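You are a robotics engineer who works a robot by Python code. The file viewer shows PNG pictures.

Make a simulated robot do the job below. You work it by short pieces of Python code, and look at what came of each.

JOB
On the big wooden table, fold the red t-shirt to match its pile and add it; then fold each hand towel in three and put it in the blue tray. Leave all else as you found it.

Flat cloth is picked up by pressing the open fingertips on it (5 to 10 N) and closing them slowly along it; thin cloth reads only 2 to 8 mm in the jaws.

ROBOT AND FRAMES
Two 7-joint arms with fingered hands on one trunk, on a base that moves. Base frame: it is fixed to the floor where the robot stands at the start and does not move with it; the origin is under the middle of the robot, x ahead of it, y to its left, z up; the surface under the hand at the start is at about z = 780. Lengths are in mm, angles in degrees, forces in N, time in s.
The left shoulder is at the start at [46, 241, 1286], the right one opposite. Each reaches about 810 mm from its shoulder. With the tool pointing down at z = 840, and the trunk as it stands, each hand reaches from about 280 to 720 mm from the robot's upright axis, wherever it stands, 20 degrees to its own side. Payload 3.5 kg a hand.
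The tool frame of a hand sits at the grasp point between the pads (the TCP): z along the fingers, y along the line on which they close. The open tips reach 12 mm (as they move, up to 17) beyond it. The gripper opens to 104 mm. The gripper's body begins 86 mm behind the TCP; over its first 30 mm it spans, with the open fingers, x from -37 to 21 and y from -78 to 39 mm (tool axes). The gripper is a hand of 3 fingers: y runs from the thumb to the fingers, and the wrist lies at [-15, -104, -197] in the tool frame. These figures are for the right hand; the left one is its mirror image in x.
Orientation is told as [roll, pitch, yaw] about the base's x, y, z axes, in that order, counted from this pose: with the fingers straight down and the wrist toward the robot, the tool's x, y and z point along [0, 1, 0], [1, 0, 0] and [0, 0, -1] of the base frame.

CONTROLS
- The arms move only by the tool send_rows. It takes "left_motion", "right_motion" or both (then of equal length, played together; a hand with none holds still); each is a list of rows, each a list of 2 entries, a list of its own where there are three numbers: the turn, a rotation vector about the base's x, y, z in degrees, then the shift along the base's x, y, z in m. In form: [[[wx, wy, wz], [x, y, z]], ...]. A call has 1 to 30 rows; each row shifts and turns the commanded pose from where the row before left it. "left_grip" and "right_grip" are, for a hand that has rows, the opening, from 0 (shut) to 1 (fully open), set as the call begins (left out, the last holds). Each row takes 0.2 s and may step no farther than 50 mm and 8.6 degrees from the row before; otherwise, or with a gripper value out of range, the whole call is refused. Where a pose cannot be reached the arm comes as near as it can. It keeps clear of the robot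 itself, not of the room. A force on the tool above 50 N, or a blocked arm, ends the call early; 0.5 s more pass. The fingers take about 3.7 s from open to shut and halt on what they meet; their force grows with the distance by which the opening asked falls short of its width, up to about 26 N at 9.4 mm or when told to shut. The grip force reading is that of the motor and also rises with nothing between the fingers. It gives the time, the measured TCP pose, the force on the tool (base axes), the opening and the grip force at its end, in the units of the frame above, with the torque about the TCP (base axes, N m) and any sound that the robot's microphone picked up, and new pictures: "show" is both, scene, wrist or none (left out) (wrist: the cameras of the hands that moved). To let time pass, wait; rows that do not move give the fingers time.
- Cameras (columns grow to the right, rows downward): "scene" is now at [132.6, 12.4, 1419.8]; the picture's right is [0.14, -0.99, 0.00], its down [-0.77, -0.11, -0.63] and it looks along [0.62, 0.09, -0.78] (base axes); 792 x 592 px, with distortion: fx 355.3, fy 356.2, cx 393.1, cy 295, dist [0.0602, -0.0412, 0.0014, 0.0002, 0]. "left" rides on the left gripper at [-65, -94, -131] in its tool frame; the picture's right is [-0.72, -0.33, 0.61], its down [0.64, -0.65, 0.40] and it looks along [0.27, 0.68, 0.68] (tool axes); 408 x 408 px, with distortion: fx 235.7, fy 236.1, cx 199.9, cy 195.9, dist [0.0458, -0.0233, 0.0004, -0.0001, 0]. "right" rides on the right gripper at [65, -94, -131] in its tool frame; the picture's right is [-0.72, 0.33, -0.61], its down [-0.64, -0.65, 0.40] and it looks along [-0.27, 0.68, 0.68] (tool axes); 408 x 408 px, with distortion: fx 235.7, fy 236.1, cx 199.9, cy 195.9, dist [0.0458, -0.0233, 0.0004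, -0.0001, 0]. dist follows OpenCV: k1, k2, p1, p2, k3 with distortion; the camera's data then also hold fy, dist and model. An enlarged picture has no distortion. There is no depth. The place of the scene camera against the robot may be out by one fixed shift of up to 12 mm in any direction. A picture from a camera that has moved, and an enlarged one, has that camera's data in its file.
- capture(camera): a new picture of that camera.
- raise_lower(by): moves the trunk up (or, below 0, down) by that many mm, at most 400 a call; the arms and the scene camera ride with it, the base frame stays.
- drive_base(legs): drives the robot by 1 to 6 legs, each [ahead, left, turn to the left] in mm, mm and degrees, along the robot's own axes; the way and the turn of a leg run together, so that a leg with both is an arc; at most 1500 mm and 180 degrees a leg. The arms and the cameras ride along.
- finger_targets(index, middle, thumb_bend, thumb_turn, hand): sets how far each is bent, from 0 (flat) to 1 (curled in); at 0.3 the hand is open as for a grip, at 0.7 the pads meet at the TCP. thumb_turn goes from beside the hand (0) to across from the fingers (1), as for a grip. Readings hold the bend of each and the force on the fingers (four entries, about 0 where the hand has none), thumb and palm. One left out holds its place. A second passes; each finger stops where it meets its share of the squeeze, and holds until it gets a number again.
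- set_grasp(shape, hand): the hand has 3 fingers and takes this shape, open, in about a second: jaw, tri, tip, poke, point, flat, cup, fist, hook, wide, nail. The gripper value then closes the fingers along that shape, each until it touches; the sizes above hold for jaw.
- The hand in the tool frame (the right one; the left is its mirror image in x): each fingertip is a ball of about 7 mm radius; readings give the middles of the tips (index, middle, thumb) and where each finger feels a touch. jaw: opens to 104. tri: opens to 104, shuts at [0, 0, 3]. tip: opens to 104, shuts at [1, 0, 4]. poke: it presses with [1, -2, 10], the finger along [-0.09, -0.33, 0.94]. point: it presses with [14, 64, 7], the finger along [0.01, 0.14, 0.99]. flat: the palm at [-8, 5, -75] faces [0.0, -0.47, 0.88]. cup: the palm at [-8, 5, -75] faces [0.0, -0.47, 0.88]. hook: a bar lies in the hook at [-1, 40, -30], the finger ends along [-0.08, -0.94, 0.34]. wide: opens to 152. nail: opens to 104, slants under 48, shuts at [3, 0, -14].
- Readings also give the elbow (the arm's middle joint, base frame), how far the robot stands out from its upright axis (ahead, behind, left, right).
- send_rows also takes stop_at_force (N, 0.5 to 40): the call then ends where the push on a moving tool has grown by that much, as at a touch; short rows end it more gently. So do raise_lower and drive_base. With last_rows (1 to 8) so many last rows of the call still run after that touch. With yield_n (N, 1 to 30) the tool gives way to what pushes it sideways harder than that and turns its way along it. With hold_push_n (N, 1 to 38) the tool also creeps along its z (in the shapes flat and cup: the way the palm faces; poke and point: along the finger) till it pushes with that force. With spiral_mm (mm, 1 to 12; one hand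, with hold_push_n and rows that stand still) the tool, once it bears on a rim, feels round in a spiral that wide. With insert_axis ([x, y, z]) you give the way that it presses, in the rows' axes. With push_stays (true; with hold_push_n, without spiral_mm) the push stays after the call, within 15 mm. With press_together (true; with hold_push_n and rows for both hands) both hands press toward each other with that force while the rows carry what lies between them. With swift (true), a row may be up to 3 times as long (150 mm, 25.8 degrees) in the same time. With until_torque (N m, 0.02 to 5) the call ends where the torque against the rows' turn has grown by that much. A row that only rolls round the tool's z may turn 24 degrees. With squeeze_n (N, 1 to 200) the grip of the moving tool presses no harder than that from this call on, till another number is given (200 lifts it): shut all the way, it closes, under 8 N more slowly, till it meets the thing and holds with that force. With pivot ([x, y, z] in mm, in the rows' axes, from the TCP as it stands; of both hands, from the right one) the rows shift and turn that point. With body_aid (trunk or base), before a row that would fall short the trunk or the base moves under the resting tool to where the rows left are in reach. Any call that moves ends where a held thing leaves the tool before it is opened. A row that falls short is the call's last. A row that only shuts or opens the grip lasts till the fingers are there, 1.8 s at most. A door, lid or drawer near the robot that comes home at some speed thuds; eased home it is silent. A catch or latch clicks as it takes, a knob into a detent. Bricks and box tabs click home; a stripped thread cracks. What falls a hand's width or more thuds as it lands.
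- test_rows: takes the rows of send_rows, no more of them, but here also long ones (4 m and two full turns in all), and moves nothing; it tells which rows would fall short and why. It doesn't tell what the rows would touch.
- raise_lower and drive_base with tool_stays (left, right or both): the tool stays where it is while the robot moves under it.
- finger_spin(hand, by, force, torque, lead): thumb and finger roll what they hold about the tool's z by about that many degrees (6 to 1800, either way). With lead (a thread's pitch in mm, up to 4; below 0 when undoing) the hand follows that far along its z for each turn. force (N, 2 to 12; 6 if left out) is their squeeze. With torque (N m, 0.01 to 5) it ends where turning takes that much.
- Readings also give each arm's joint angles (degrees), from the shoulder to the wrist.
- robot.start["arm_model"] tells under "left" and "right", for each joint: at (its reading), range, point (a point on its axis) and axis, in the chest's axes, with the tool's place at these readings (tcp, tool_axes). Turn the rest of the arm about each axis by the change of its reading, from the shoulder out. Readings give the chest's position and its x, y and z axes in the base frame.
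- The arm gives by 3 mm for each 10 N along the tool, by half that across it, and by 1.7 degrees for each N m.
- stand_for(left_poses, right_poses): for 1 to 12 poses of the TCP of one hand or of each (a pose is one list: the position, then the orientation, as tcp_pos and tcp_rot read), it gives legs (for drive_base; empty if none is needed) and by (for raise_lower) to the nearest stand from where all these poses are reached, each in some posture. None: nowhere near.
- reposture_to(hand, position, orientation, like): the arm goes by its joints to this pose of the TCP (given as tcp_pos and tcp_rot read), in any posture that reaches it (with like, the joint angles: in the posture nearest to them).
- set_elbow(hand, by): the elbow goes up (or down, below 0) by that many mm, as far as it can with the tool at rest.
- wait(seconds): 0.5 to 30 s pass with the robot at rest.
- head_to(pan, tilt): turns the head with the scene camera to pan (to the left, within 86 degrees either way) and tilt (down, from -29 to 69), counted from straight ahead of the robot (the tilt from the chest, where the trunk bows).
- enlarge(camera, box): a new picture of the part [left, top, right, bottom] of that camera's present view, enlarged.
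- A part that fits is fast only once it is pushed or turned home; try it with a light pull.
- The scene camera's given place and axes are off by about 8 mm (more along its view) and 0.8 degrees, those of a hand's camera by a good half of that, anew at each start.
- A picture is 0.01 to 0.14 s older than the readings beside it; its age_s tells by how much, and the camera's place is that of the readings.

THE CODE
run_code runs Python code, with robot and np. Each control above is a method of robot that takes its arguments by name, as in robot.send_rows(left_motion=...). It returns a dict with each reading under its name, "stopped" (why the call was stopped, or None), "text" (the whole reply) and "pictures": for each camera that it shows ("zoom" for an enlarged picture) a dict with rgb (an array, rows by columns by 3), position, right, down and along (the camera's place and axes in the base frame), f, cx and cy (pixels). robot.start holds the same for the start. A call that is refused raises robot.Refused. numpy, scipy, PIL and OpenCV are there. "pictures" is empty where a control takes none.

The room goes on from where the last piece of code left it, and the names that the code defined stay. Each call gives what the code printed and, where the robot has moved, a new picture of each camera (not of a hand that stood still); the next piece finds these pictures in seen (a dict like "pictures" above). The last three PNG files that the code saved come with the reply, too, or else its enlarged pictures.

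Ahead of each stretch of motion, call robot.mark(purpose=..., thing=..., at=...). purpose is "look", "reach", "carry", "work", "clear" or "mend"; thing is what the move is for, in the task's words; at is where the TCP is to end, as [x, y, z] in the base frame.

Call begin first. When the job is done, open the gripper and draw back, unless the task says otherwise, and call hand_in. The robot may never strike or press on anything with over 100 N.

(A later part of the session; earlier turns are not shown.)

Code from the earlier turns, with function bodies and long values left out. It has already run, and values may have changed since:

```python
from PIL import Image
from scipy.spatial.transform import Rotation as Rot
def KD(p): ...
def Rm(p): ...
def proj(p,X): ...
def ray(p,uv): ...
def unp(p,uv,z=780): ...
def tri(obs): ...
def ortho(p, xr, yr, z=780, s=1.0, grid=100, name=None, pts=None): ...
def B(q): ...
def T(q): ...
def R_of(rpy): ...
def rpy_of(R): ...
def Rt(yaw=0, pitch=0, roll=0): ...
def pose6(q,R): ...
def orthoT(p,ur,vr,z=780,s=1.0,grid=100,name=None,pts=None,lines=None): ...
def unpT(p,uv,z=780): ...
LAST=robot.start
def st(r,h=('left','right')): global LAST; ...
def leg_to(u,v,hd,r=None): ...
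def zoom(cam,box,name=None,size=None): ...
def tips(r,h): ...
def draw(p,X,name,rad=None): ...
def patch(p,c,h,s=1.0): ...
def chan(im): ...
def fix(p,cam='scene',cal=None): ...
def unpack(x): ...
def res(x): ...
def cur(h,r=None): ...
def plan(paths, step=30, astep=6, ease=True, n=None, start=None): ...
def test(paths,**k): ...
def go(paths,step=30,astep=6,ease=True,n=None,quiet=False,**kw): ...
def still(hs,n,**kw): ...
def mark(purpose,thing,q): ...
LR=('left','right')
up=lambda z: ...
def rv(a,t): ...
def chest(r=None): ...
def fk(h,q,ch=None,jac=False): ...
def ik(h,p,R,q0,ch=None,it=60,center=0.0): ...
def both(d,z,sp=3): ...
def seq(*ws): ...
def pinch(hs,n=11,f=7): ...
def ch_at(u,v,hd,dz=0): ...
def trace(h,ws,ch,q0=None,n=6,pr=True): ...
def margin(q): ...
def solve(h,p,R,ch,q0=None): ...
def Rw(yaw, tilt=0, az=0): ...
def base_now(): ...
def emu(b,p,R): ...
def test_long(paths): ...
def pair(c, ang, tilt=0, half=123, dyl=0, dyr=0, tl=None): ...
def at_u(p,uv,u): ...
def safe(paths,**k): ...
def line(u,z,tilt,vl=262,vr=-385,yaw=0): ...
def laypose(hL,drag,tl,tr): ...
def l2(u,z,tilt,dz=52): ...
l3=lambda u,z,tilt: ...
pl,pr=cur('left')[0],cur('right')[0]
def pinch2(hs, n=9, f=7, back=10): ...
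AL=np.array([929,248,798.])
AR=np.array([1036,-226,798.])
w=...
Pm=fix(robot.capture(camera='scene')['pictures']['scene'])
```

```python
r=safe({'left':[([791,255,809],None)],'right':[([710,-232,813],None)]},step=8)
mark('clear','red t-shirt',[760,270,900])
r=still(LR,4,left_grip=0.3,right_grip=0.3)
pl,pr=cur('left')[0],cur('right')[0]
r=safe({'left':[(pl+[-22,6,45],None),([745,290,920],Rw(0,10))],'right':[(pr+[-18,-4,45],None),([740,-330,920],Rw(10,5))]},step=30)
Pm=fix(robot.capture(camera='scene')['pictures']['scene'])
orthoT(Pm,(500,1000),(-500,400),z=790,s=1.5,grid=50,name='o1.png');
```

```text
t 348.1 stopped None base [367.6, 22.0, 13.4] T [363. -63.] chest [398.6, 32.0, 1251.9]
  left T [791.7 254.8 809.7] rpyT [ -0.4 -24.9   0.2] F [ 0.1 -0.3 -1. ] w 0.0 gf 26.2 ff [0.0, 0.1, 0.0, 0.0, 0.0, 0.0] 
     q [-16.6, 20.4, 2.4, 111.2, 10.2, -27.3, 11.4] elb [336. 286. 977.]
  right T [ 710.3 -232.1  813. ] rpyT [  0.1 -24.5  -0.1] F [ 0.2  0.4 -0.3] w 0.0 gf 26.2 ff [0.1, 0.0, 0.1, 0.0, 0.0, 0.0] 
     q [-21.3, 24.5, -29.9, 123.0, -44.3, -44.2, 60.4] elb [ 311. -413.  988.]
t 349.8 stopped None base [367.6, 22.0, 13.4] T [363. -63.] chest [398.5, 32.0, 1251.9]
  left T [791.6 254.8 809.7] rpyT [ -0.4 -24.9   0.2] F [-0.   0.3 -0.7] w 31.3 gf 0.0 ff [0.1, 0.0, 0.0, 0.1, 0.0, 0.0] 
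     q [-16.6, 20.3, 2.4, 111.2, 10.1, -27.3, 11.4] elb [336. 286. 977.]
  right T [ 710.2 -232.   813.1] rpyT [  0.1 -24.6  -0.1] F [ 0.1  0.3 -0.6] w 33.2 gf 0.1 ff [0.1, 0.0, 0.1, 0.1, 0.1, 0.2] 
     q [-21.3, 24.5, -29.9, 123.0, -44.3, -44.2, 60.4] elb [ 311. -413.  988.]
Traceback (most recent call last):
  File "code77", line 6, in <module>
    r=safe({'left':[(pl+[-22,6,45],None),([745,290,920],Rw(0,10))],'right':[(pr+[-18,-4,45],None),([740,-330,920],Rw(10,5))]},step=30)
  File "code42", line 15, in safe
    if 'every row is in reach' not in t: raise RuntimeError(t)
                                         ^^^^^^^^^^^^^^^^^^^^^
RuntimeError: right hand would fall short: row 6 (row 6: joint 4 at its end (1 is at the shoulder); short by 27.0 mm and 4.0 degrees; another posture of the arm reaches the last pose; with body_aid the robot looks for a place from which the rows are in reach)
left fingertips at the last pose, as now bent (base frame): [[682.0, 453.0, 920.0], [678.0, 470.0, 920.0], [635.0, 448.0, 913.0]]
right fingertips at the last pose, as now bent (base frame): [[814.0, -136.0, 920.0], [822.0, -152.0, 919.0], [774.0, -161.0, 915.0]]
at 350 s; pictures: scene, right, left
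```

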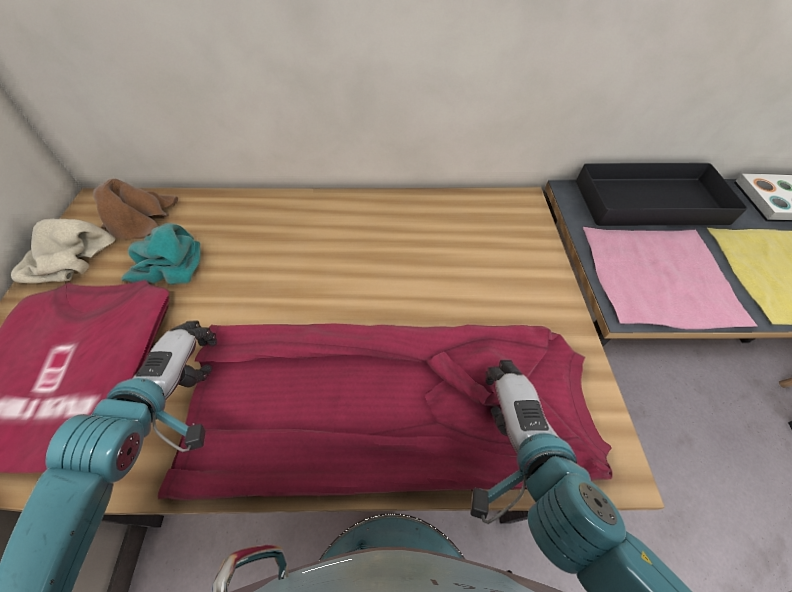

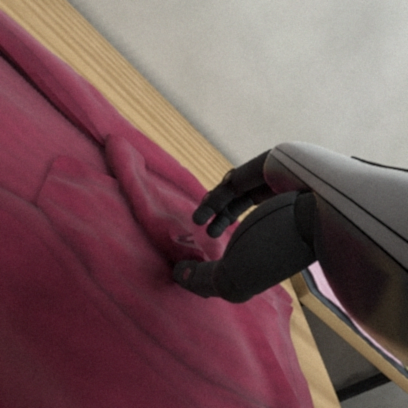

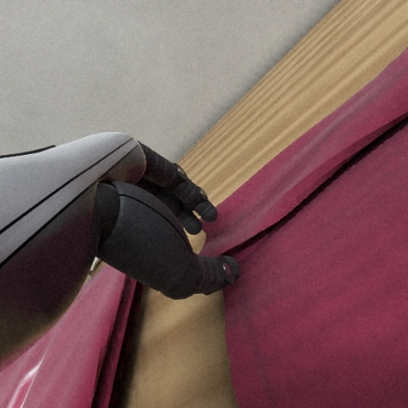

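```python
def tl_(paths):
    rows={}
    for h,w in paths.items():
        p,R=cur(h); rr=[]
        for q,Rq in w:
            Rq=R if Rq is None else Rq
            rr.append([[float(x) for x in np.degrees(Rot.from_matrix(Rq@R.T).as_rotvec())],[float(x)/1000 for x in B(np.array(q)-p)]]); p,R=np.array(q,float),Rq
        rows[h+'_motion']=rr
    t=robot.test_rows(**rows)['text']; return ' | '.join(l[:130] for l in t.split('\n') if 'fingertips' not in l)
for ub,hd,dz in [(290,35,0),(310,32,0),(310,32,-40),(320,25,-40)]:
    for rel0,rel1 in [(190,330),(160,300)]:
        b=(ub,0,hd,dz)
        L=[emu(b,(660,250,930),Rw(40)),emu(b,(612,rel0,795),Rw(55)),emu(b,(612,rel0+90,1000),Rw(55,-12,90)),emu(b,(612,rel1-90,1000),Rw(55,-20,90)),emu(b,(612,rel1,812),Rw(55,-25,90))]
        Rr=[emu(b,(832,150,930),Rw(60)),emu(b,(832,rel0+12,795),Rw(87)),emu(b,(832,rel0+102,1000),Rw(87,-5,90)),emu(b,(832,rel1-100,1000),Rw(87,-5,90)),emu(b,(832,rel1-10,812),Rw(87,-10,90))]
        print(b,rel0,rel1,tl_({'left':L,'right':Rr}))
```

```text
(290, 0, 35, 0) 190 330 right hand would fall short: row 5 (row 5: the arm is stretched; short by 28.0 mm and 1.0 degrees; the last pose is in reach with 
(290, 0, 35, 0) 160 300 every row is in reach
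(310, 0, 32, 0) 190 330 right hand would fall short: row 5 (row 5: the arm is stretched; short by 26.0 mm and 1.0 degrees; the last pose is in reach with 
(310, 0, 32, 0) 160 300 every row is in reach
(310, 0, 32, -40) 190 330 right hand would fall short: row 5 (row 5: the arm is stretched; short by 7.0 mm and 0.0 degrees; the last pose is in reach with t
(310, 0, 32, -40) 160 300 every row is in reach
(320, 0, 25, -40) 190 330 right hand would fall short: row 5 (row 5: the arm is stretched; short by 41.0 mm and 1.0 degrees; the last pose is in reach with 
(320, 0, 25, -40) 160 300 right hand would fall short: row 5 (row 5: the arm is stretched; short by 8.0 mm and 0.0 degrees; the last pose is in reach with t
at 350 s; pictures: scene
```

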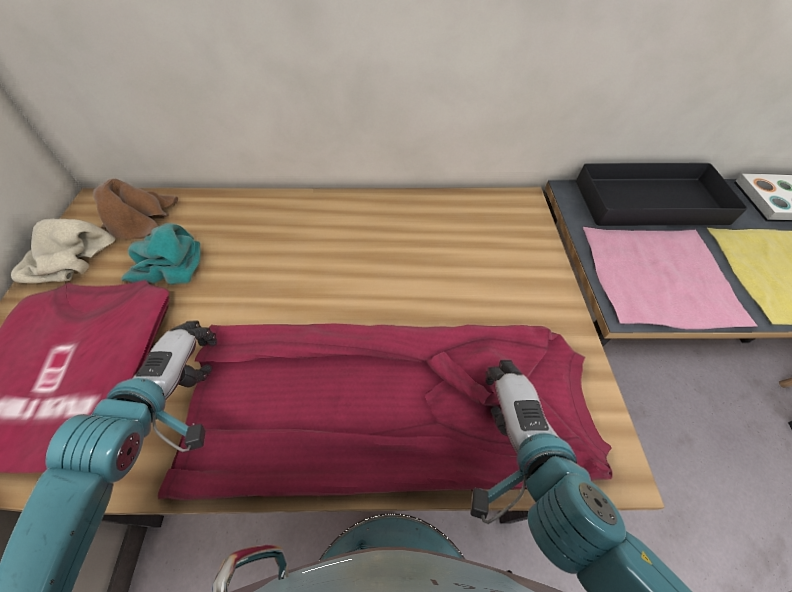

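```python
bP=(295,-525,35,0)
pl,pr=cur('left')[0],cur('right')[0]
r=safe({'left':[(pl+[-8,6,45],Rw(0,15)),([790,230,910],Rw(5,5))],'right':[(pr+[-5,-4,45],Rw(0,12)),([790,-330,910],Rw(25,0))]},step=30)
Pm=fix(robot.capture(camera='scene')['pictures']['scene'])
orthoT(Pm,(500,1000),(-500,400),z=790,s=1.5,grid=50,name='o1.png');
eL=emu(bP,(612,-362,880),Rw(55));eR=emu(bP,(832,-350,880),Rw(87)); print(eL[0],eR[0])
mark('reach','red t-shirt',[612,-362,880])
r=safe({'left':[eL],'right':[eR]},step=38,left_grip=0.36,right_grip=0.36)
r=st(robot.drive_base(legs=[leg_to(*bP[:3])]))
Pm=fix(robot.capture(camera='scene')['pictures']['scene'])
orthoT(Pm,(500,1000),(-500,400),z=790,s=1.5,grid=50,name='o2.png');
```

```text
t 352.7 stopped None base [367.6, 22.0, 13.4] T [363. -63.] chest [398.5, 32.0, 1251.9]
  left T [789.9 230.6 909.9] rpyT [-0.1 -5.5  4.8] F [ 0.2  0.5 -0.6] w 31.3 gf 0.0 ff [0.0, 0.1, 0.0, 0.0, 0.0, 0.1] 
     q [1.2, 25.0, -1.4, 129.6, 13.0, -81.3, 21.0] elb [424. 307. 975.]
  right T [ 789.7 -330.3  909.9] rpyT [ 0.1 -0.5 24.8] F [-0.7  0.2  0.3] w 33.2 gf 0.0 ff [0.0, 0.1, 0.0, 0.0, 0.0, 0.0] 
     q [13.4, 54.5, -20.4, 122.3, 46.0, -63.9, 14.5] elb [ 467. -541. 1072.]
[ 716.04956987 -110.8418343   880.        ] [ 903.34873305 -226.87210395  880.        ]
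t 358.3 stopped None base [367.6, 22.0, 13.4] T [363. -63.] chest [398.6, 32.0, 1251.6]
  left T [ 716.1 -111.2  880.1] rpyT [-0.1  0.3 19.9] F [0.6 0.7 0. ] w 36.0 gf 0.0 ff [0.1, 0.0, 0.0, 0.1, 0.0, 0.0] 
     q [58.3, -1.2, -93.2, 102.7, 20.0, -113.8, 114.2] elb [ 654.  144. 1067.]
  right T [ 903.5 -227.5  880.2] rpyT [-0.1  0.3 52.2] F [-0.4  0.6  0.1] w 38.1 gf 0.1 ff [0.1, 0.0, 0.0, 0.0, 0.1, 0.1] 
     q [43.7, 30.2, -38.7, 84.0, 59.5, -65.7, -24.7] elb [ 600. -437. 1052.]
t 361.3 stopped None base [409.2, -439.6, 49.5] T [ 297. -522.] chest [430.4, -412.9, 1251.6]
  left T [ 612.9 -352.6  880.1] rpyT [-0.1  0.3 56.1] F [0.1 0.2 0. ] w 36.0 gf 0.1 ff [0.0, 0.1, 0.0, 0.0, 0.0, 0.0] 
     q [58.3, -1.2, -93.2, 102.7, 20.0, -113.8, 114.2] elb [ 412. -183. 1067.]
  right T [ 832.6 -335.7  880.3] rpyT [-0.1  0.4 88.3] F [0.1 0.6 0.1] w 38.1 gf 0.0 ff [0.0, 0.1, 0.1, 0.0, 0.0, 0.0] 
     q [43.8, 30.1, -38.7, 84.0, 59.5, -65.8, -24.7] elb [ 711. -685. 1052.]
at 361 s; pictures: scene, right, left, o1.png, o2.png
```

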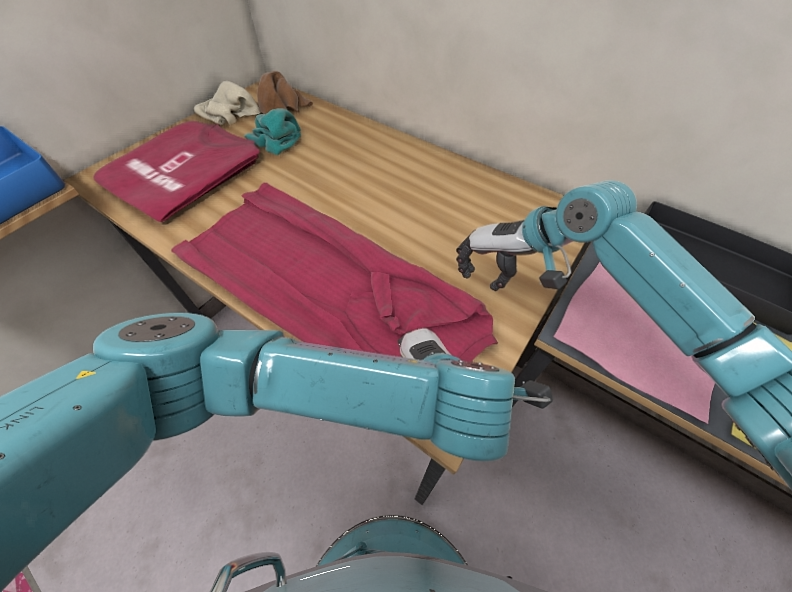

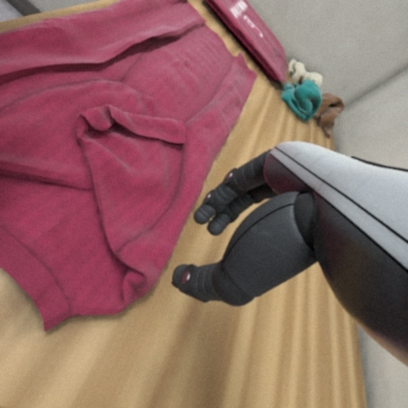

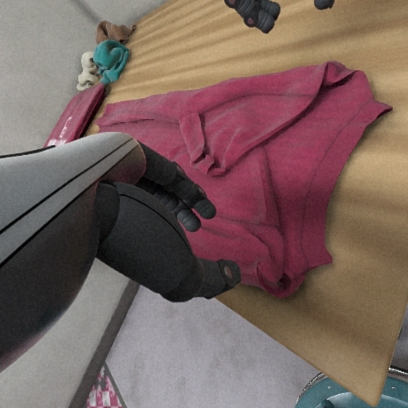

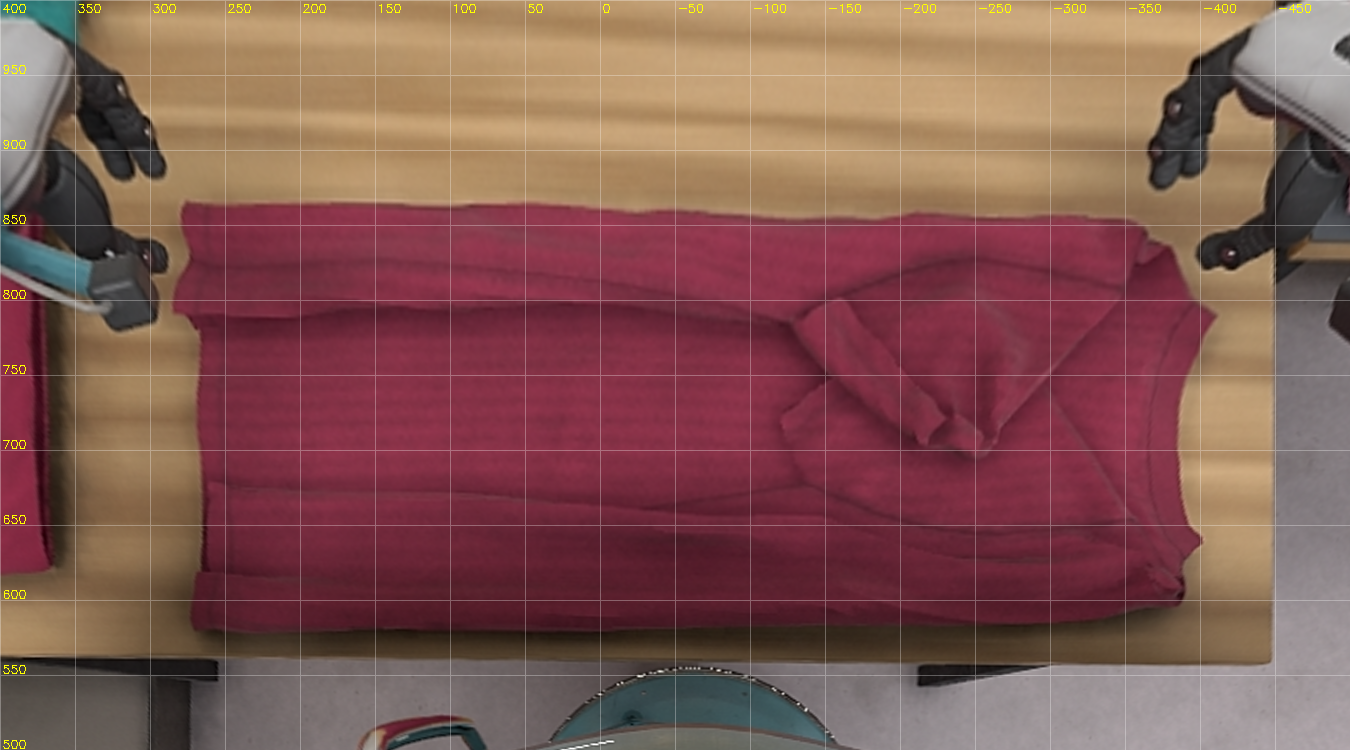

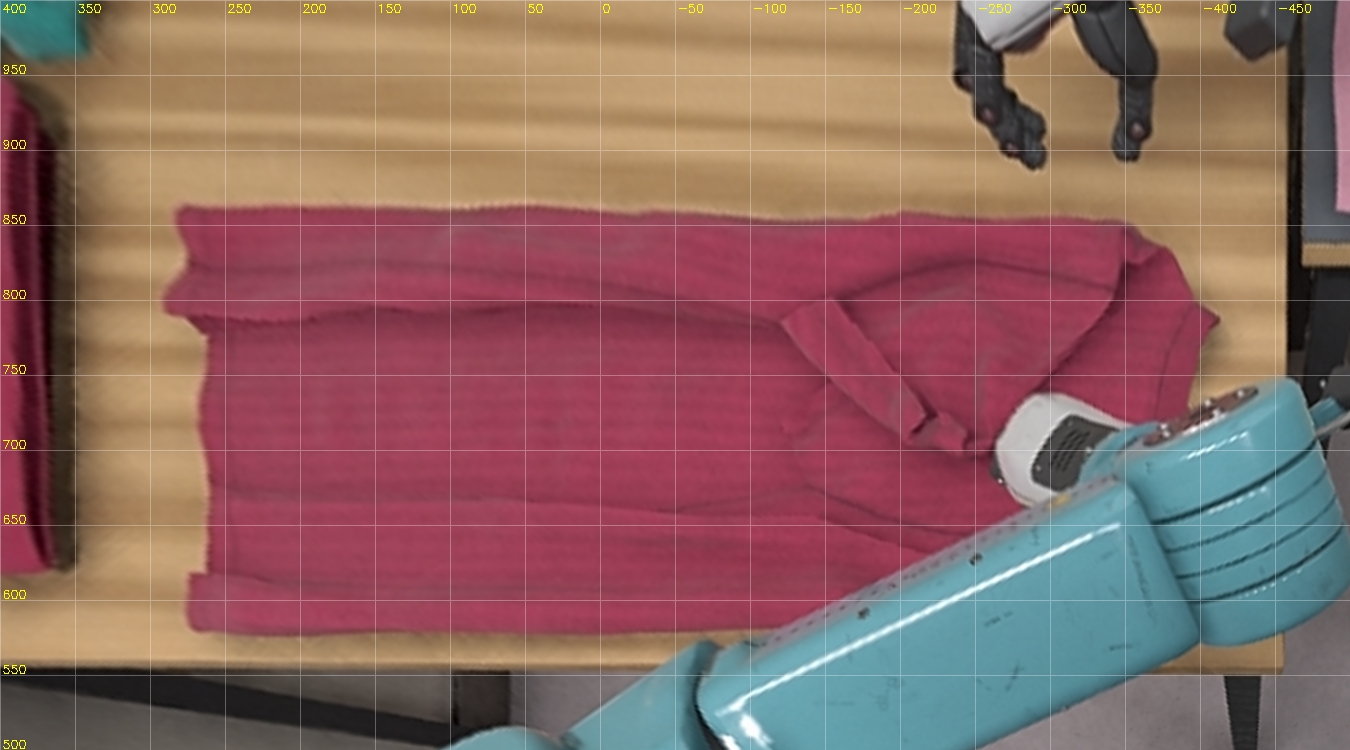

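```python
SL=np.array([612,-358,803.]);SR=np.array([830,-345,805.])
test_long({'left':[(SL+up(25),Rt(68,-0.7)),(SL-up(8),None),(SL+[0,110,200],Rw(62,-15,90))],'right':[(SR+up(25),Rt(87,-0.7)),(SR-up(8),None),(SR+[0,90,185],Rw(87,-5,90))]})
r=safe({'left':[(SL+up(25),Rt(68,-0.7)),(SL,None)],'right':[(SR+up(25),Rt(87,-0.7)),(SR,None)]},step=22,left_grip=0.46,right_grip=0.54)
mark('work','red t-shirt',[612,205,815])
r=pinch2(LR,n=11,f=8,back=-18)
pl,pr=cur('left')[0],cur('right')[0]
r=safe({'left':[(pl+[0,18,65],Rw(66,-6,90))],'right':[(pr+[0,18,62],Rw(87,-2,90))]},step=18)
```

```text
every row is in reach
t 363.1 stopped None base [407.6, -437.5, 49.3] T [ 296. -520.] chest [431.0, -413.9, 1251.6]
  left T [ 612.4 -359.3  803.2] rpyT [ 0.  -0.6 67.7] F [-0.   0.8  0.1] w 45.3 gf 0.2 ff [0.0, 0.0, 0.0, 0.0, 0.0, 0.1] 
     q [49.3, -6.1, -95.8, 85.5, 13.2, -109.0, 122.3] elb [ 399. -225. 1034.]
  right T [ 830.2 -345.7  804.8] rpyT [ 0.2 -0.8 87.3] F [-0.2 -0.1  0.3] w 54.2 gf 0.1 ff [0.0, 0.0, 0.0, 0.0, 0.0, 0.0] 
     q [37.9, 27.9, -39.2, 75.4, 59.7, -55.3, -32.5] elb [ 690. -687. 1030.]
t 364.5 stopped None base [407.6, -437.5, 49.3] T [ 296. -520.] chest [430.4, -414.3, 1251.7]
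t 367.2 stopped None base [407.6, -437.5, 49.3] T [ 296. -520.] chest [430.1, -414.4, 1251.6]
  left T [ 619.6 -342.8  795.5] rpyT [-0.1 -0.7 67.7] F [-0.4  0.3  5.6] w 3.1 gf 25.2 ff [0.0, 0.0, 0.0, 0.0, 0.1, 0.0] 
     q [49.6, -4.6, -95.2, 83.9, 12.8, -106.1, 120.9] elb [ 397. -217. 1034.]
  right T [ 831.7 -324.4  794.9] rpyT [ 0.  -1.4 87.3] F [-0.2  1.2  8. ] w 4.3 gf 26.1 ff [0.0, 0.1, 0.0, 0.0, 0.1, 0.0] 
     q [39.9, 23.9, -40.0, 69.1, 59.3, -53.2, -34.9] elb [ 689. -664. 1029.]
[[[-7.1, 4.6, 4.0], [11.4, 5.9, 2.9], [-1.3, -10.4, 3.4]], [[6.0, 11.1, 4.0], [-11.7, 8.6, 4.2], [-0.2, -12.1, 3.6]]]
t 369.4 stopped None base [407.6, -437.5, 49.3] T [ 296. -520.] chest [431.1, -413.8, 1251.2]
  left T [ 619.9 -324.4  858. ] rpyT [-2.3  5.6 66.2] F [-0.1  0.3 -0.9] w 2.2 gf 26.5 ff [0.0, 0.1, 0.0, 0.0, 0.0, 0.1] 
     q [54.4, 2.7, -87.0, 98.8, 20.4, -110.2, 116.8] elb [ 393. -172. 1052.]
  right T [ 831.3 -309.   851.2] rpyT [ 0.1  2.5 86.5] F [-0.1  0.8 -1.1] w 1.9 gf 25.8 ff [0.0, 0.0, 0.0, 0.1, 0.1, 0.0] 
     q [45.8, 23.7, -41.1, 75.1, 54.8, -63.7, -24.2] elb [ 705. -651. 1047.]
  !! right off by 6.3 []
at 370 s; pictures: scene, right, left
```

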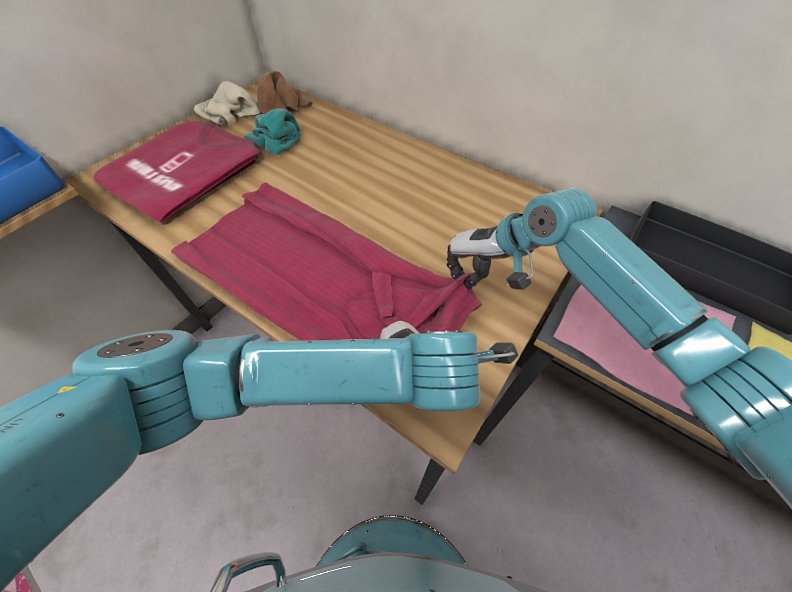

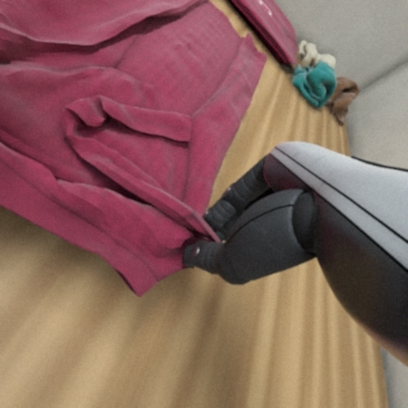

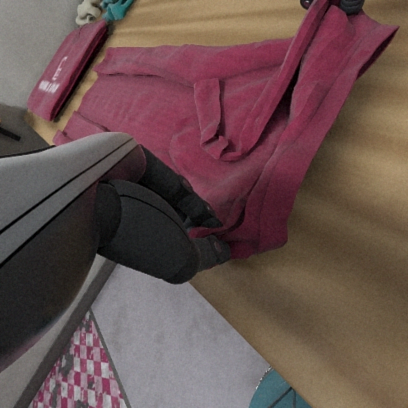

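```python
r=safe({'left':[([614,-285,925],Rw(64,-12,90)),([613,-238,985],Rw(62,-18,90))],'right':[([831,-270,912],Rw(87,-4,90)),([831,-232,968],Rw(87,-8,90))]},step=22)
u0,v0,h0=base_now()
r=st(robot.drive_base(legs=[leg_to(u0,v0+345,h0)]))
zoom('scene',[250,150,650,450],'z1.png');
```

```text
t 372.7 stopped None base [407.6, -437.5, 49.3] T [ 296. -520.] chest [431.2, -413.8, 1250.9]
  left T [ 612.3 -237.7  985.2] rpyT [-8.8 15.8 60.7] F [ 0.3 -0.2 -1.1] w 2.2 gf 26.0 ff [0.1, 0.0, 0.0, 0.0, 0.1, 0.0] 
     q [75.0, 24.2, -78.2, 116.1, 51.5, -101.6, 112.5] elb [ 359.  -57. 1155.]
  right T [ 831.4 -231.6  968.3] rpyT [-0.6  8.  87. ] F [-0.2 -0.4 -0.7] w 1.9 gf 26.0 ff [0.1, 0.1, 0.0, 0.0, 0.0, 0.1] 
     q [65.9, 11.2, -44.1, 63.2, 52.9, -78.5, -17.8] elb [ 725. -556. 1120.]
t 375.6 stopped None base [329.5, -107.1, 49.6] T [ 296. -180.] chest [350.5, -80.8, 1250.9]
  left T [609.6 105.4 984.8] rpyT [-8.8 15.8 60.9] F [ 0.6  0.1 -0.3] w 2.2 gf 26.5 ff [0.0, 0.0, 0.0, 0.0, 0.0, 0.1] 
     q [75.0, 24.2, -78.2, 116.1, 51.4, -101.6, 112.5] elb [ 356.  285. 1154.]
  right T [828.7 112.5 968.1] rpyT [-0.7  8.  87.2] F [-0.9 -0.3 -0.5] w 1.9 gf 25.9 ff [0.0, 0.0, 0.0, 0.1, 0.1, 0.1] 
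     q [65.9, 11.2, -44.1, 63.3, 52.9, -78.5, -17.8] elb [ 722. -213. 1119.]
at 376 s; pictures: scene, right, left, z1.png
```

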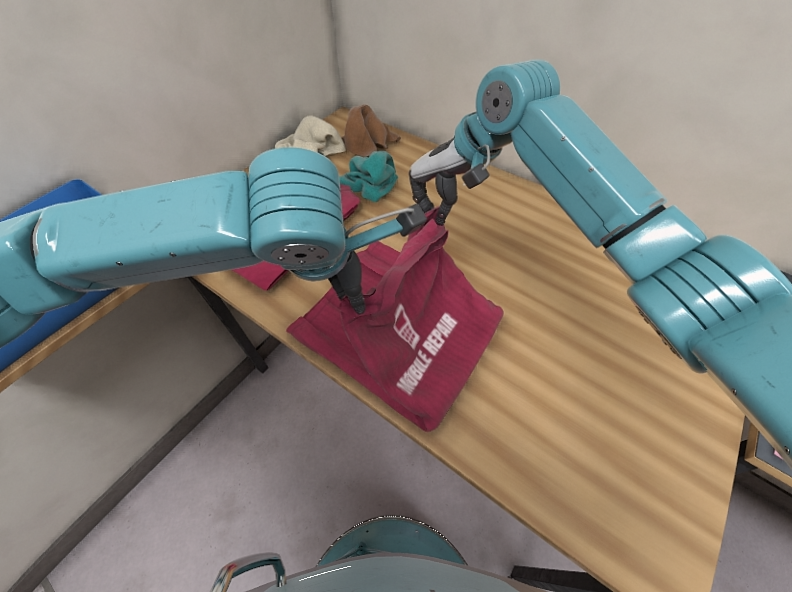

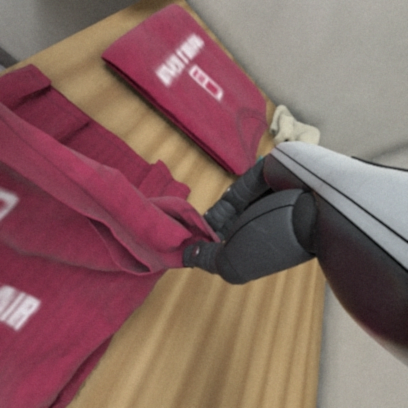

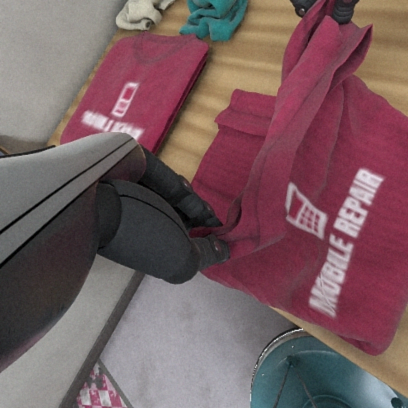

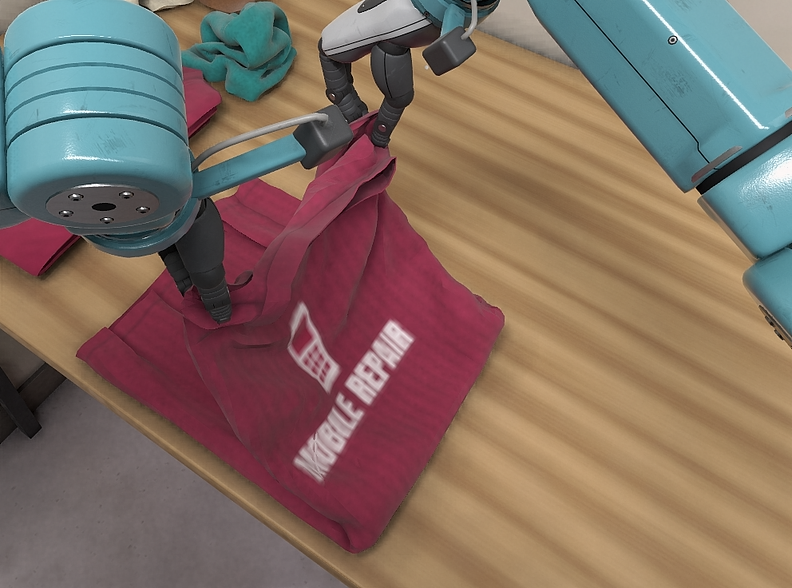

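```python
Pm=fix(seen['scene']); print(unpT(Pm,[[432,431],[503,309],[288,330]],790).tolist())
r=st(robot.drive_base(legs=[leg_to(296,-100,36)],tool_stays='both'))
r=safe({'left':[([611,160,915],Rw(62,-24,90)),([612,205,822],Rw(62,-30,90))],'right':[([830,150,905],Rw(87,-12,90)),([831,186,822],Rw(87,-16,90))]},step=18)
Pm=fix(robot.capture(camera='scene')['pictures']['scene'])
orthoT(Pm,(500,1000),(-200,400),z=795,s=1.8,grid=50,name='o1.png');
```

```text
[[582.4, -54.1, 790.0], [859.4, -46.2, 790.0], [579.9, 263.6, 790.0]]
t 378.6 stopped None base [313.6, -27.0, 49.1] T [299. -98.] chest [333.0, -3.6, 1250.9]
  left T [610.  105.2 984.8] rpyT [-8.8 15.7 60.6] F [ 0.9  0.2 -0.2] w 2.2 gf 25.4 ff [0.1, 0.0, 0.1, 0.0, 0.1, 0.0] 
     q [73.4, 11.9, -80.2, 116.4, 49.5, -109.0, 122.5] elb [ 404.  320. 1141.]
  right T [828.9 112.5 968. ] rpyT [-0.7  7.9 87. ] F [-0.9  0.4  0.1] w 1.9 gf 26.0 ff [0.1, 0.0, 0.0, 0.0, 0.0, 0.1] 
     q [57.4, 24.1, -40.5, 83.7, 56.0, -83.5, -14.4] elb [ 734. -210. 1092.]
t 381.7 stopped None base [313.6, -27.0, 49.1] T [299. -98.] chest [333.1, -3.7, 1250.6]
  left T [612.1 204.5 821.5] rpyT [-15.4  25.9  58.4] F [ 0.5 -0.1  0.7] w 2.2 gf 25.7 ff [0.0, 0.1, 0.1, 0.0, 0.0, 0.0] 
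     q [59.7, 29.7, -85.0, 98.2, 44.3, -70.2, 103.2] elb [ 307.  359. 1089.]
  right T [831.  186.1 822.7] rpyT [-1.1 15.7 87. ] F [-1.1  0.4  0.8] w 1.9 gf 26.2 ff [0.0, 0.0, 0.0, 0.0, 0.0, 0.0] 
     q [64.9, -1.8, -47.2, 27.3, 49.9, -61.0, -33.5] elb [ 680.  -80. 1113.]
at 383 s; pictures: scene, right, left, o1.png
```

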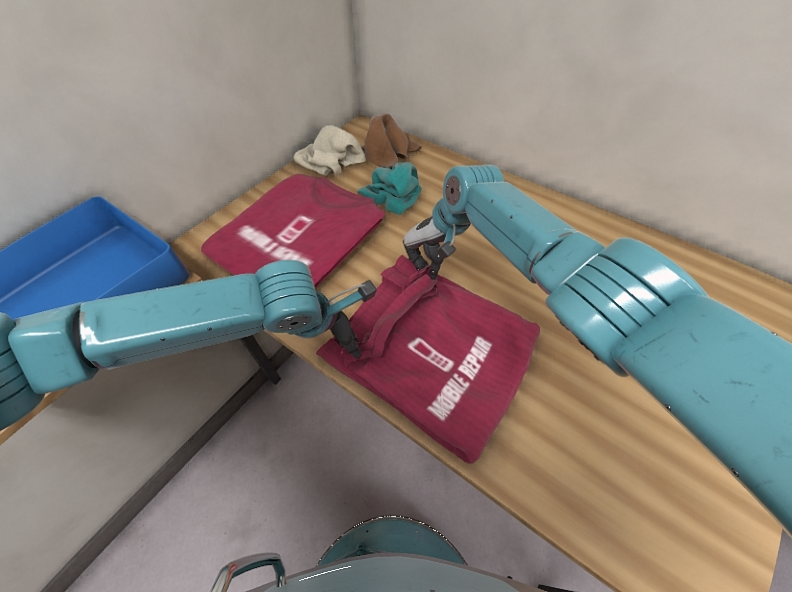

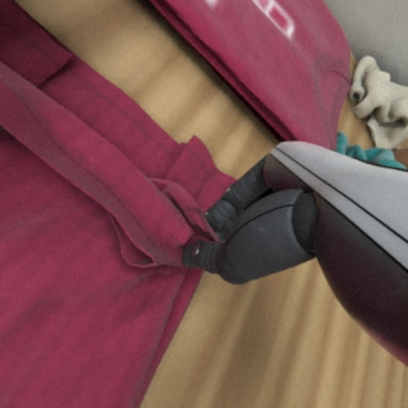

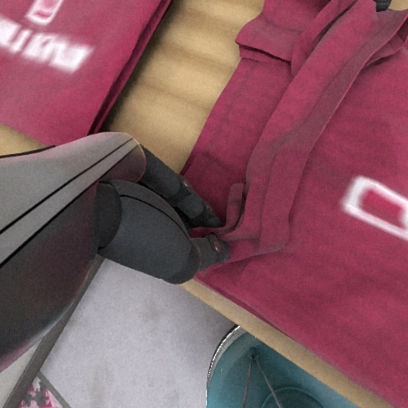

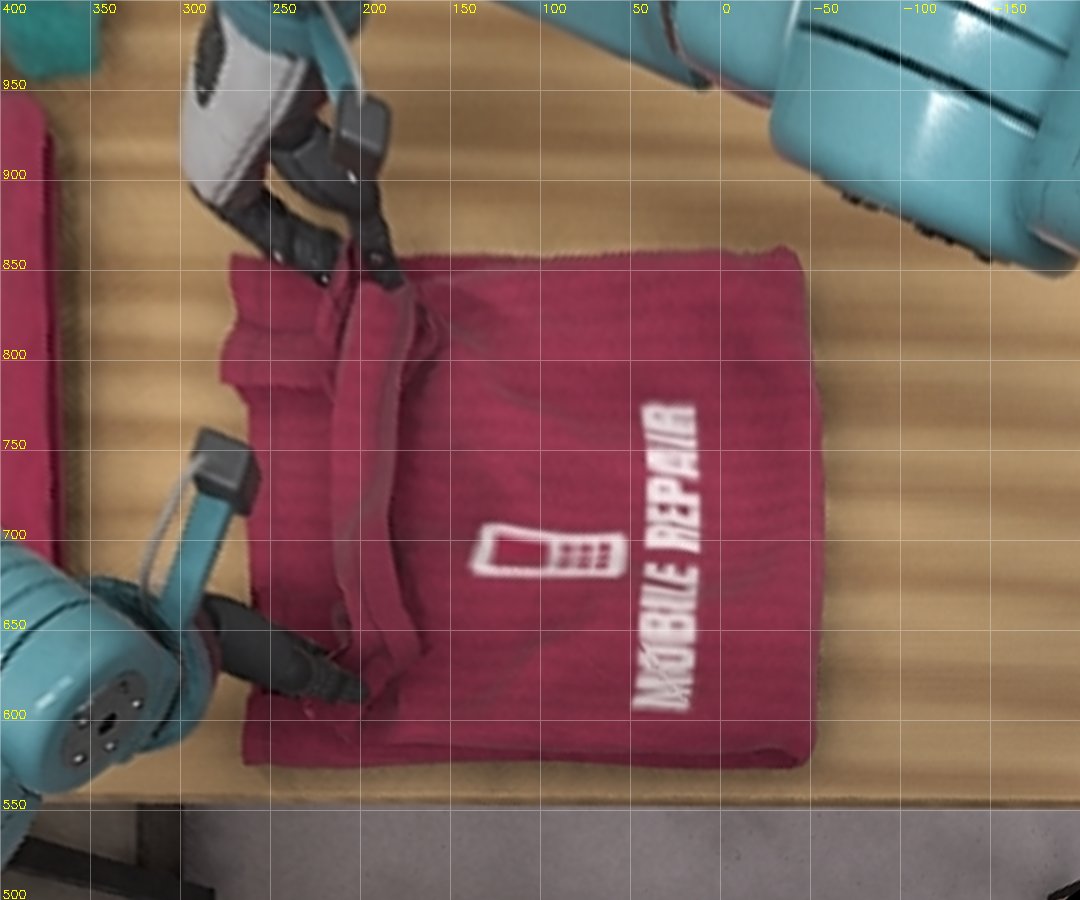

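```python
ps=robot.capture(camera='scene')['pictures']['scene']; Image.fromarray(ps['rgb']).save('s.png')
orthoT(fix(ps),(500,1050),(-150,450),z=795,s=1.4,name='o.png')
pl=robot.capture(camera='left')['pictures']['left']; pr=robot.capture(camera='right')['pictures']['right']
Image.fromarray(np.hstack([pl['rgb'],pr['rgb']])).resize((1428,714),Image.BICUBIC).save('w.png')
print(base_now()); st(LAST)
```

```text
(np.float64(298.97755159881604), np.float64(-98.41942714717094), np.float64(35.8))
t 381.7 stopped None base [313.6, -27.0, 49.1] T [299. -98.] chest [333.1, -3.7, 1250.6]
  left T [612.1 204.5 821.5] rpyT [-15.4  25.9  58.4] F [ 0.5 -0.1  0.7] w 2.2 gf 25.7 ff [0.0, 0.1, 0.1, 0.0, 0.0, 0.0] 
     q [59.7, 29.7, -85.0, 98.2, 44.3, -70.2, 103.2] elb [ 307.  359. 1089.]
  right T [831.  186.1 822.7] rpyT [-1.1 15.7 87. ] F [-1.1  0.4  0.8] w 1.9 gf 26.2 ff [0.0, 0.0, 0.0, 0.0, 0.0, 0.0] 
     q [64.9, -1.8, -47.2, 27.3, 49.9, -61.0, -33.5] elb [ 680.  -80. 1113.]
at 384 s; pictures: s.png, o.png, w.png
```

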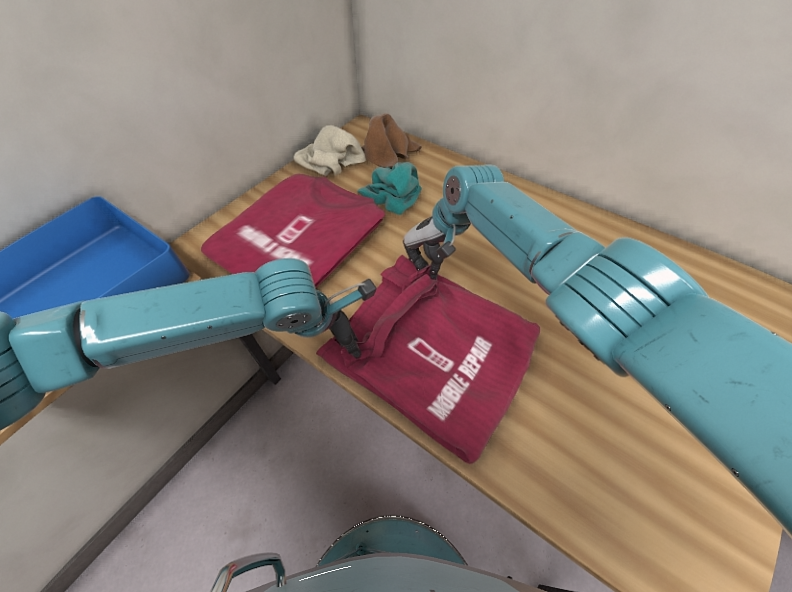

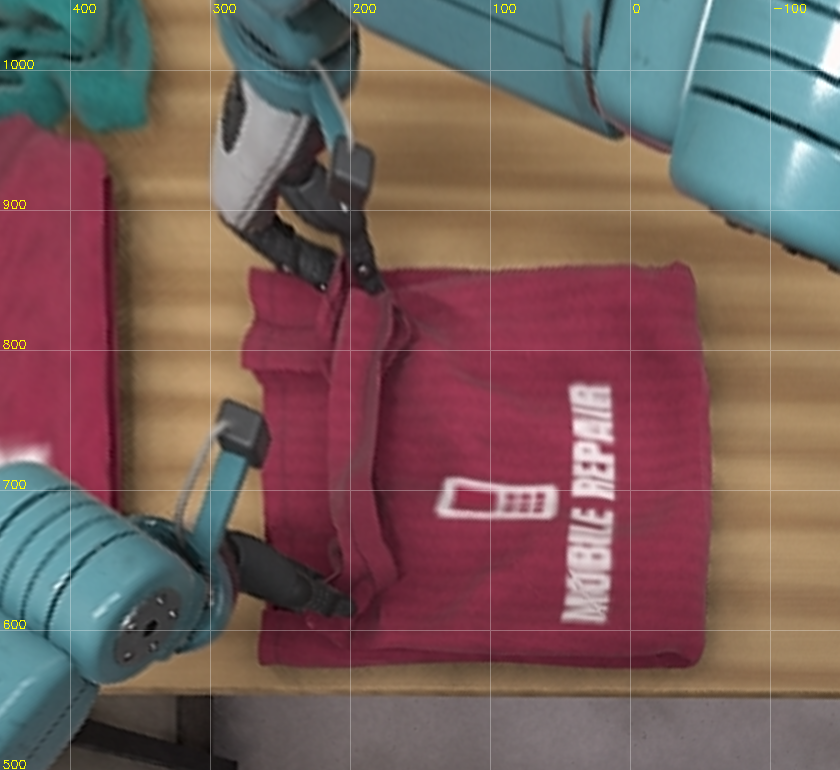

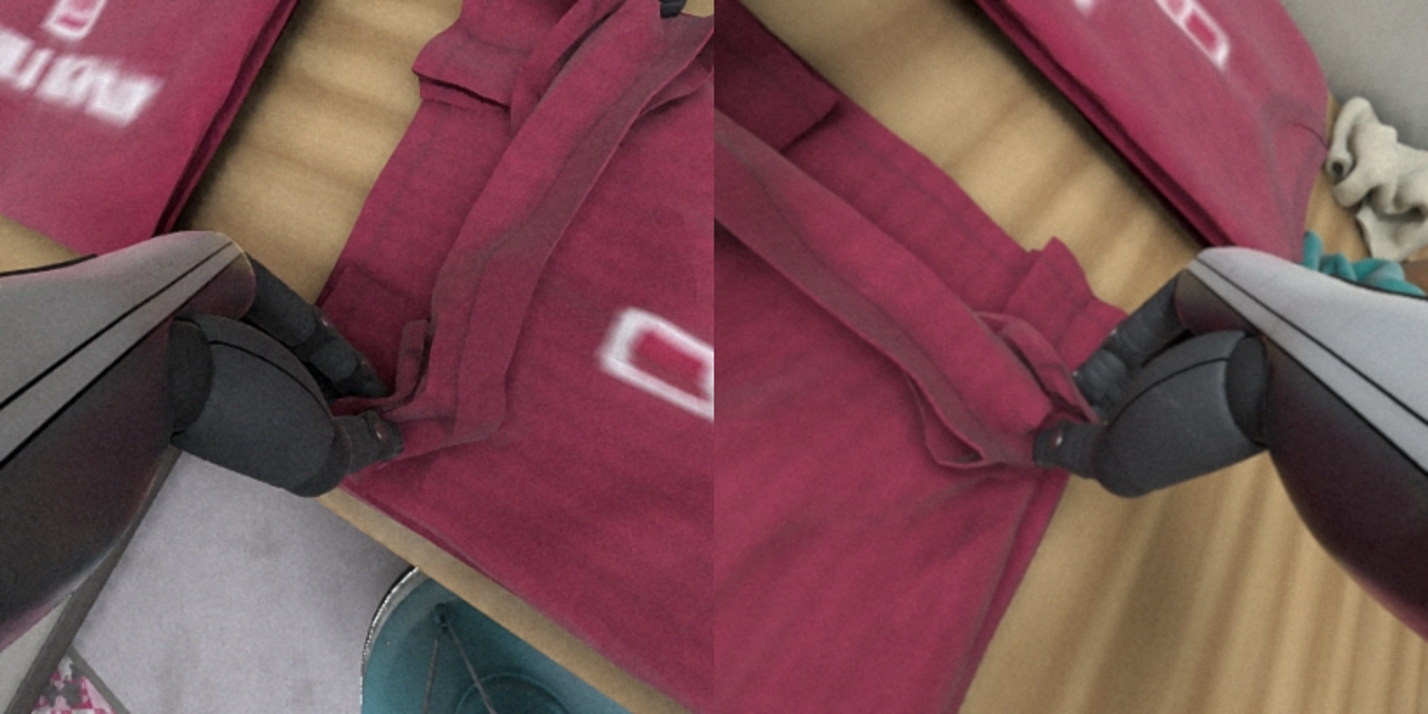

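```python
mark('clear','red t-shirt',(720,205,820))
pl,Rl=cur('left'); pr,Rr=cur('right')
r=safe({'left':[((606,214,812),None)],'right':[((836,200,812),None)]},step=8)
r=still(LR,5,left_grip=.4,right_grip=.4)
ps=robot.capture(camera='scene')['pictures']['scene']
orthoT(fix(ps),(500,1000),(-100,400),z=800,s=1.6,name='o.png')
```

```text
Traceback (most recent call last):
  File "code85", line 3, in <module>
    r=safe({'left':[((606,214,812),None)],'right':[((836,200,812),None)]},step=8)
  File "code42", line 15, in safe
    if 'every row is in reach' not in t: raise RuntimeError(t)
                                         ^^^^^^^^^^^^^^^^^^^^^
RuntimeError: right hand would fall short: row 2, 3 (row 2: the arm is stretched; short by 5.0 mm and 0.0 degrees; the last pose is in reach with the trunk moved by -100.0 mm; with body_aid the robot looks for a place from which the rows are in reach)
left fingertips at the last pose, as now bent (base frame): [[547.0, 350.0, 808.0], [533.0, 353.0, 804.0], [538.0, 338.0, 815.0]]
right fingertips at the last pose, as now bent (base frame): [[764.0, 393.0, 806.0], [777.0, 393.0, 807.0], [769.0, 376.0, 811.0]]
at 384 s; pictures: scene
```

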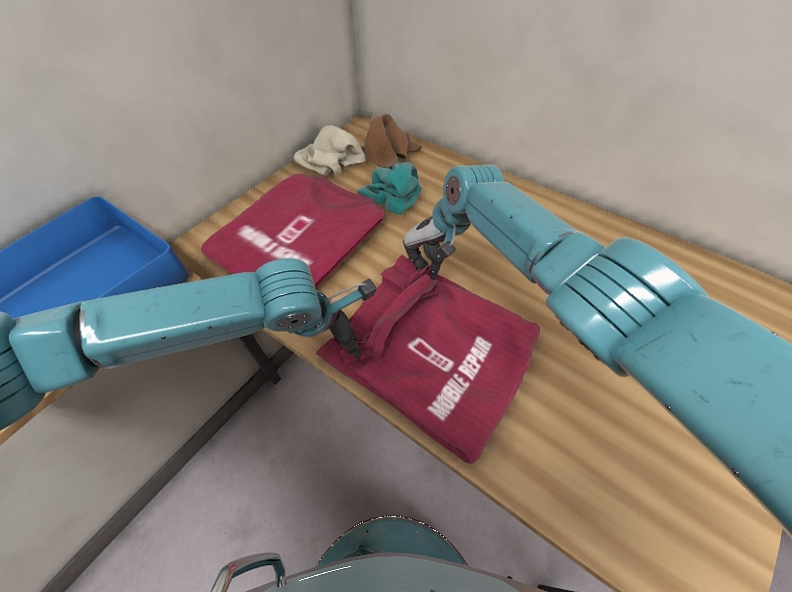

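```python
r=safe({'left':[((606,212,813),None)],'right':[((836,198,813),Rw(87,-8,90))]},step=8)
r=still(LR,5,left_grip=.4,right_grip=.4)
ps=robot.capture(camera='scene')['pictures']['scene']
orthoT(fix(ps),(500,1000),(-100,400),z=800,s=1.6,name='o.png')
```

```text
t 385.3 stopped None base [313.6, -27.0, 49.1] T [299. -98.] chest [332.9, -3.7, 1250.6]
  left T [606.4 212.5 813.3] rpyT [-15.2  26.3  58.6] F [ 1.  -0.7  1.1] w 2.2 gf 25.5 ff [0.0, 0.0, 0.0, 0.0, 0.1, 0.0] 
     q [58.9, 30.7, -84.9, 97.4, 44.7, -68.8, 101.9] elb [ 301.  361. 1088.]
  right T [835.4 197.6 812.5] rpyT [-0.   8.5 86.8] F [-1.2 -0.2  1.2] w 1.9 gf 25.9 ff [0.0, 0.0, 0.0, 0.0, 0.0, 0.0] 
     q [62.5, -0.8, -43.5, 27.0, 53.6, -54.6, -38.8] elb [ 681.  -88. 1103.]
t 387.5 stopped None base [313.6, -27.0, 49.1] T [299. -98.] chest [333.0, -3.6, 1250.6]
  left T [606.4 212.5 813.2] rpyT [-15.1  26.3  58.6] F [-0.4 -0.2  0.5] w 40.6 gf 0.0 ff [0.0, 0.1, 0.1, 0.0, 0.0, 0.0] 
     q [58.9, 30.7, -84.9, 97.4, 44.7, -68.8, 101.9] elb [ 301.  361. 1088.]
  right T [835.6 197.9 812.4] rpyT [ 0.   8.4 86.8] F [-0.3 -0.1  0.6] w 42.8 gf 0.0 ff [0.0, 0.0, 0.1, 0.0, 0.0, 0.0] 
     q [62.5, -0.8, -43.5, 27.0, 53.6, -54.6, -38.8] elb [ 681.  -88. 1103.]
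at 388 s; pictures: scene, right, left, o.png
```

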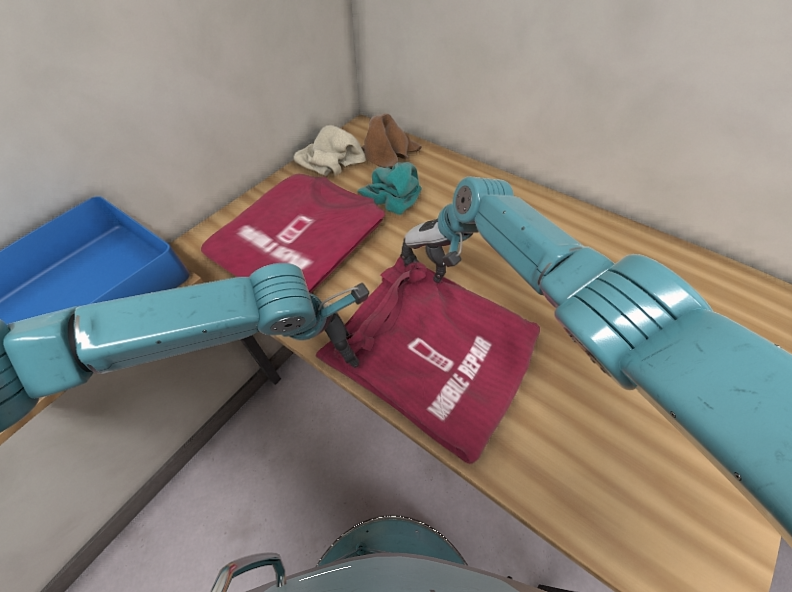

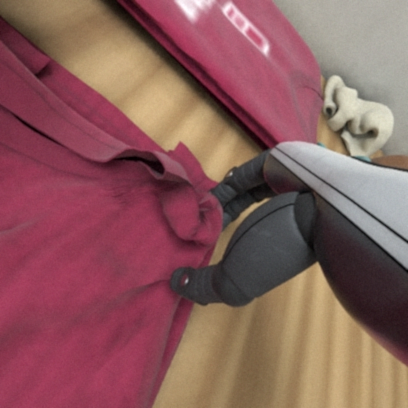

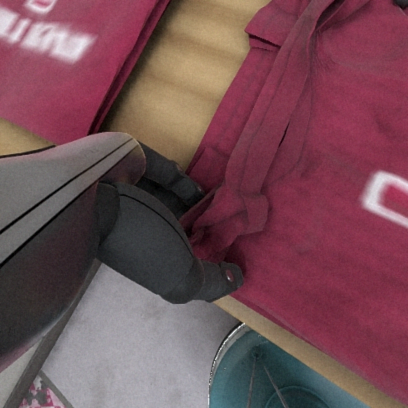

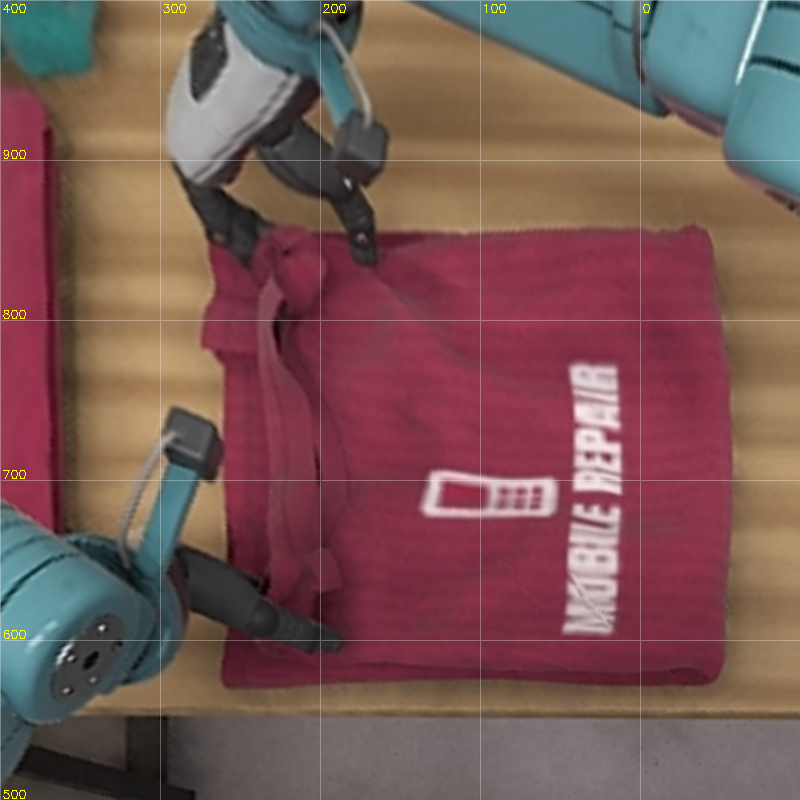

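```python
zs=zoom('scene',(320,240,460,380),'a.png')
zl=zoom('left',(140,0,408,300),'b.png')
zr=zoom('right',(0,20,270,290),'c.png')
print(zs['rgb'].shape, tips(LAST,'left'),tips(LAST,'right'))
```

```text
(588, 792, 3) [[555.04923413 367.00727703 799.21224135]
 [538.80994638 370.83385211 794.55790397]
 [533.33379108 319.92005674 822.97299089]] [[757.05974876 410.32001328 804.87643864]
 [773.77551624 412.84770922 803.93099122]
 [773.03038431 355.44562693 813.67192172]]
at 388 s; pictures: a.png, b.png, c.png
```

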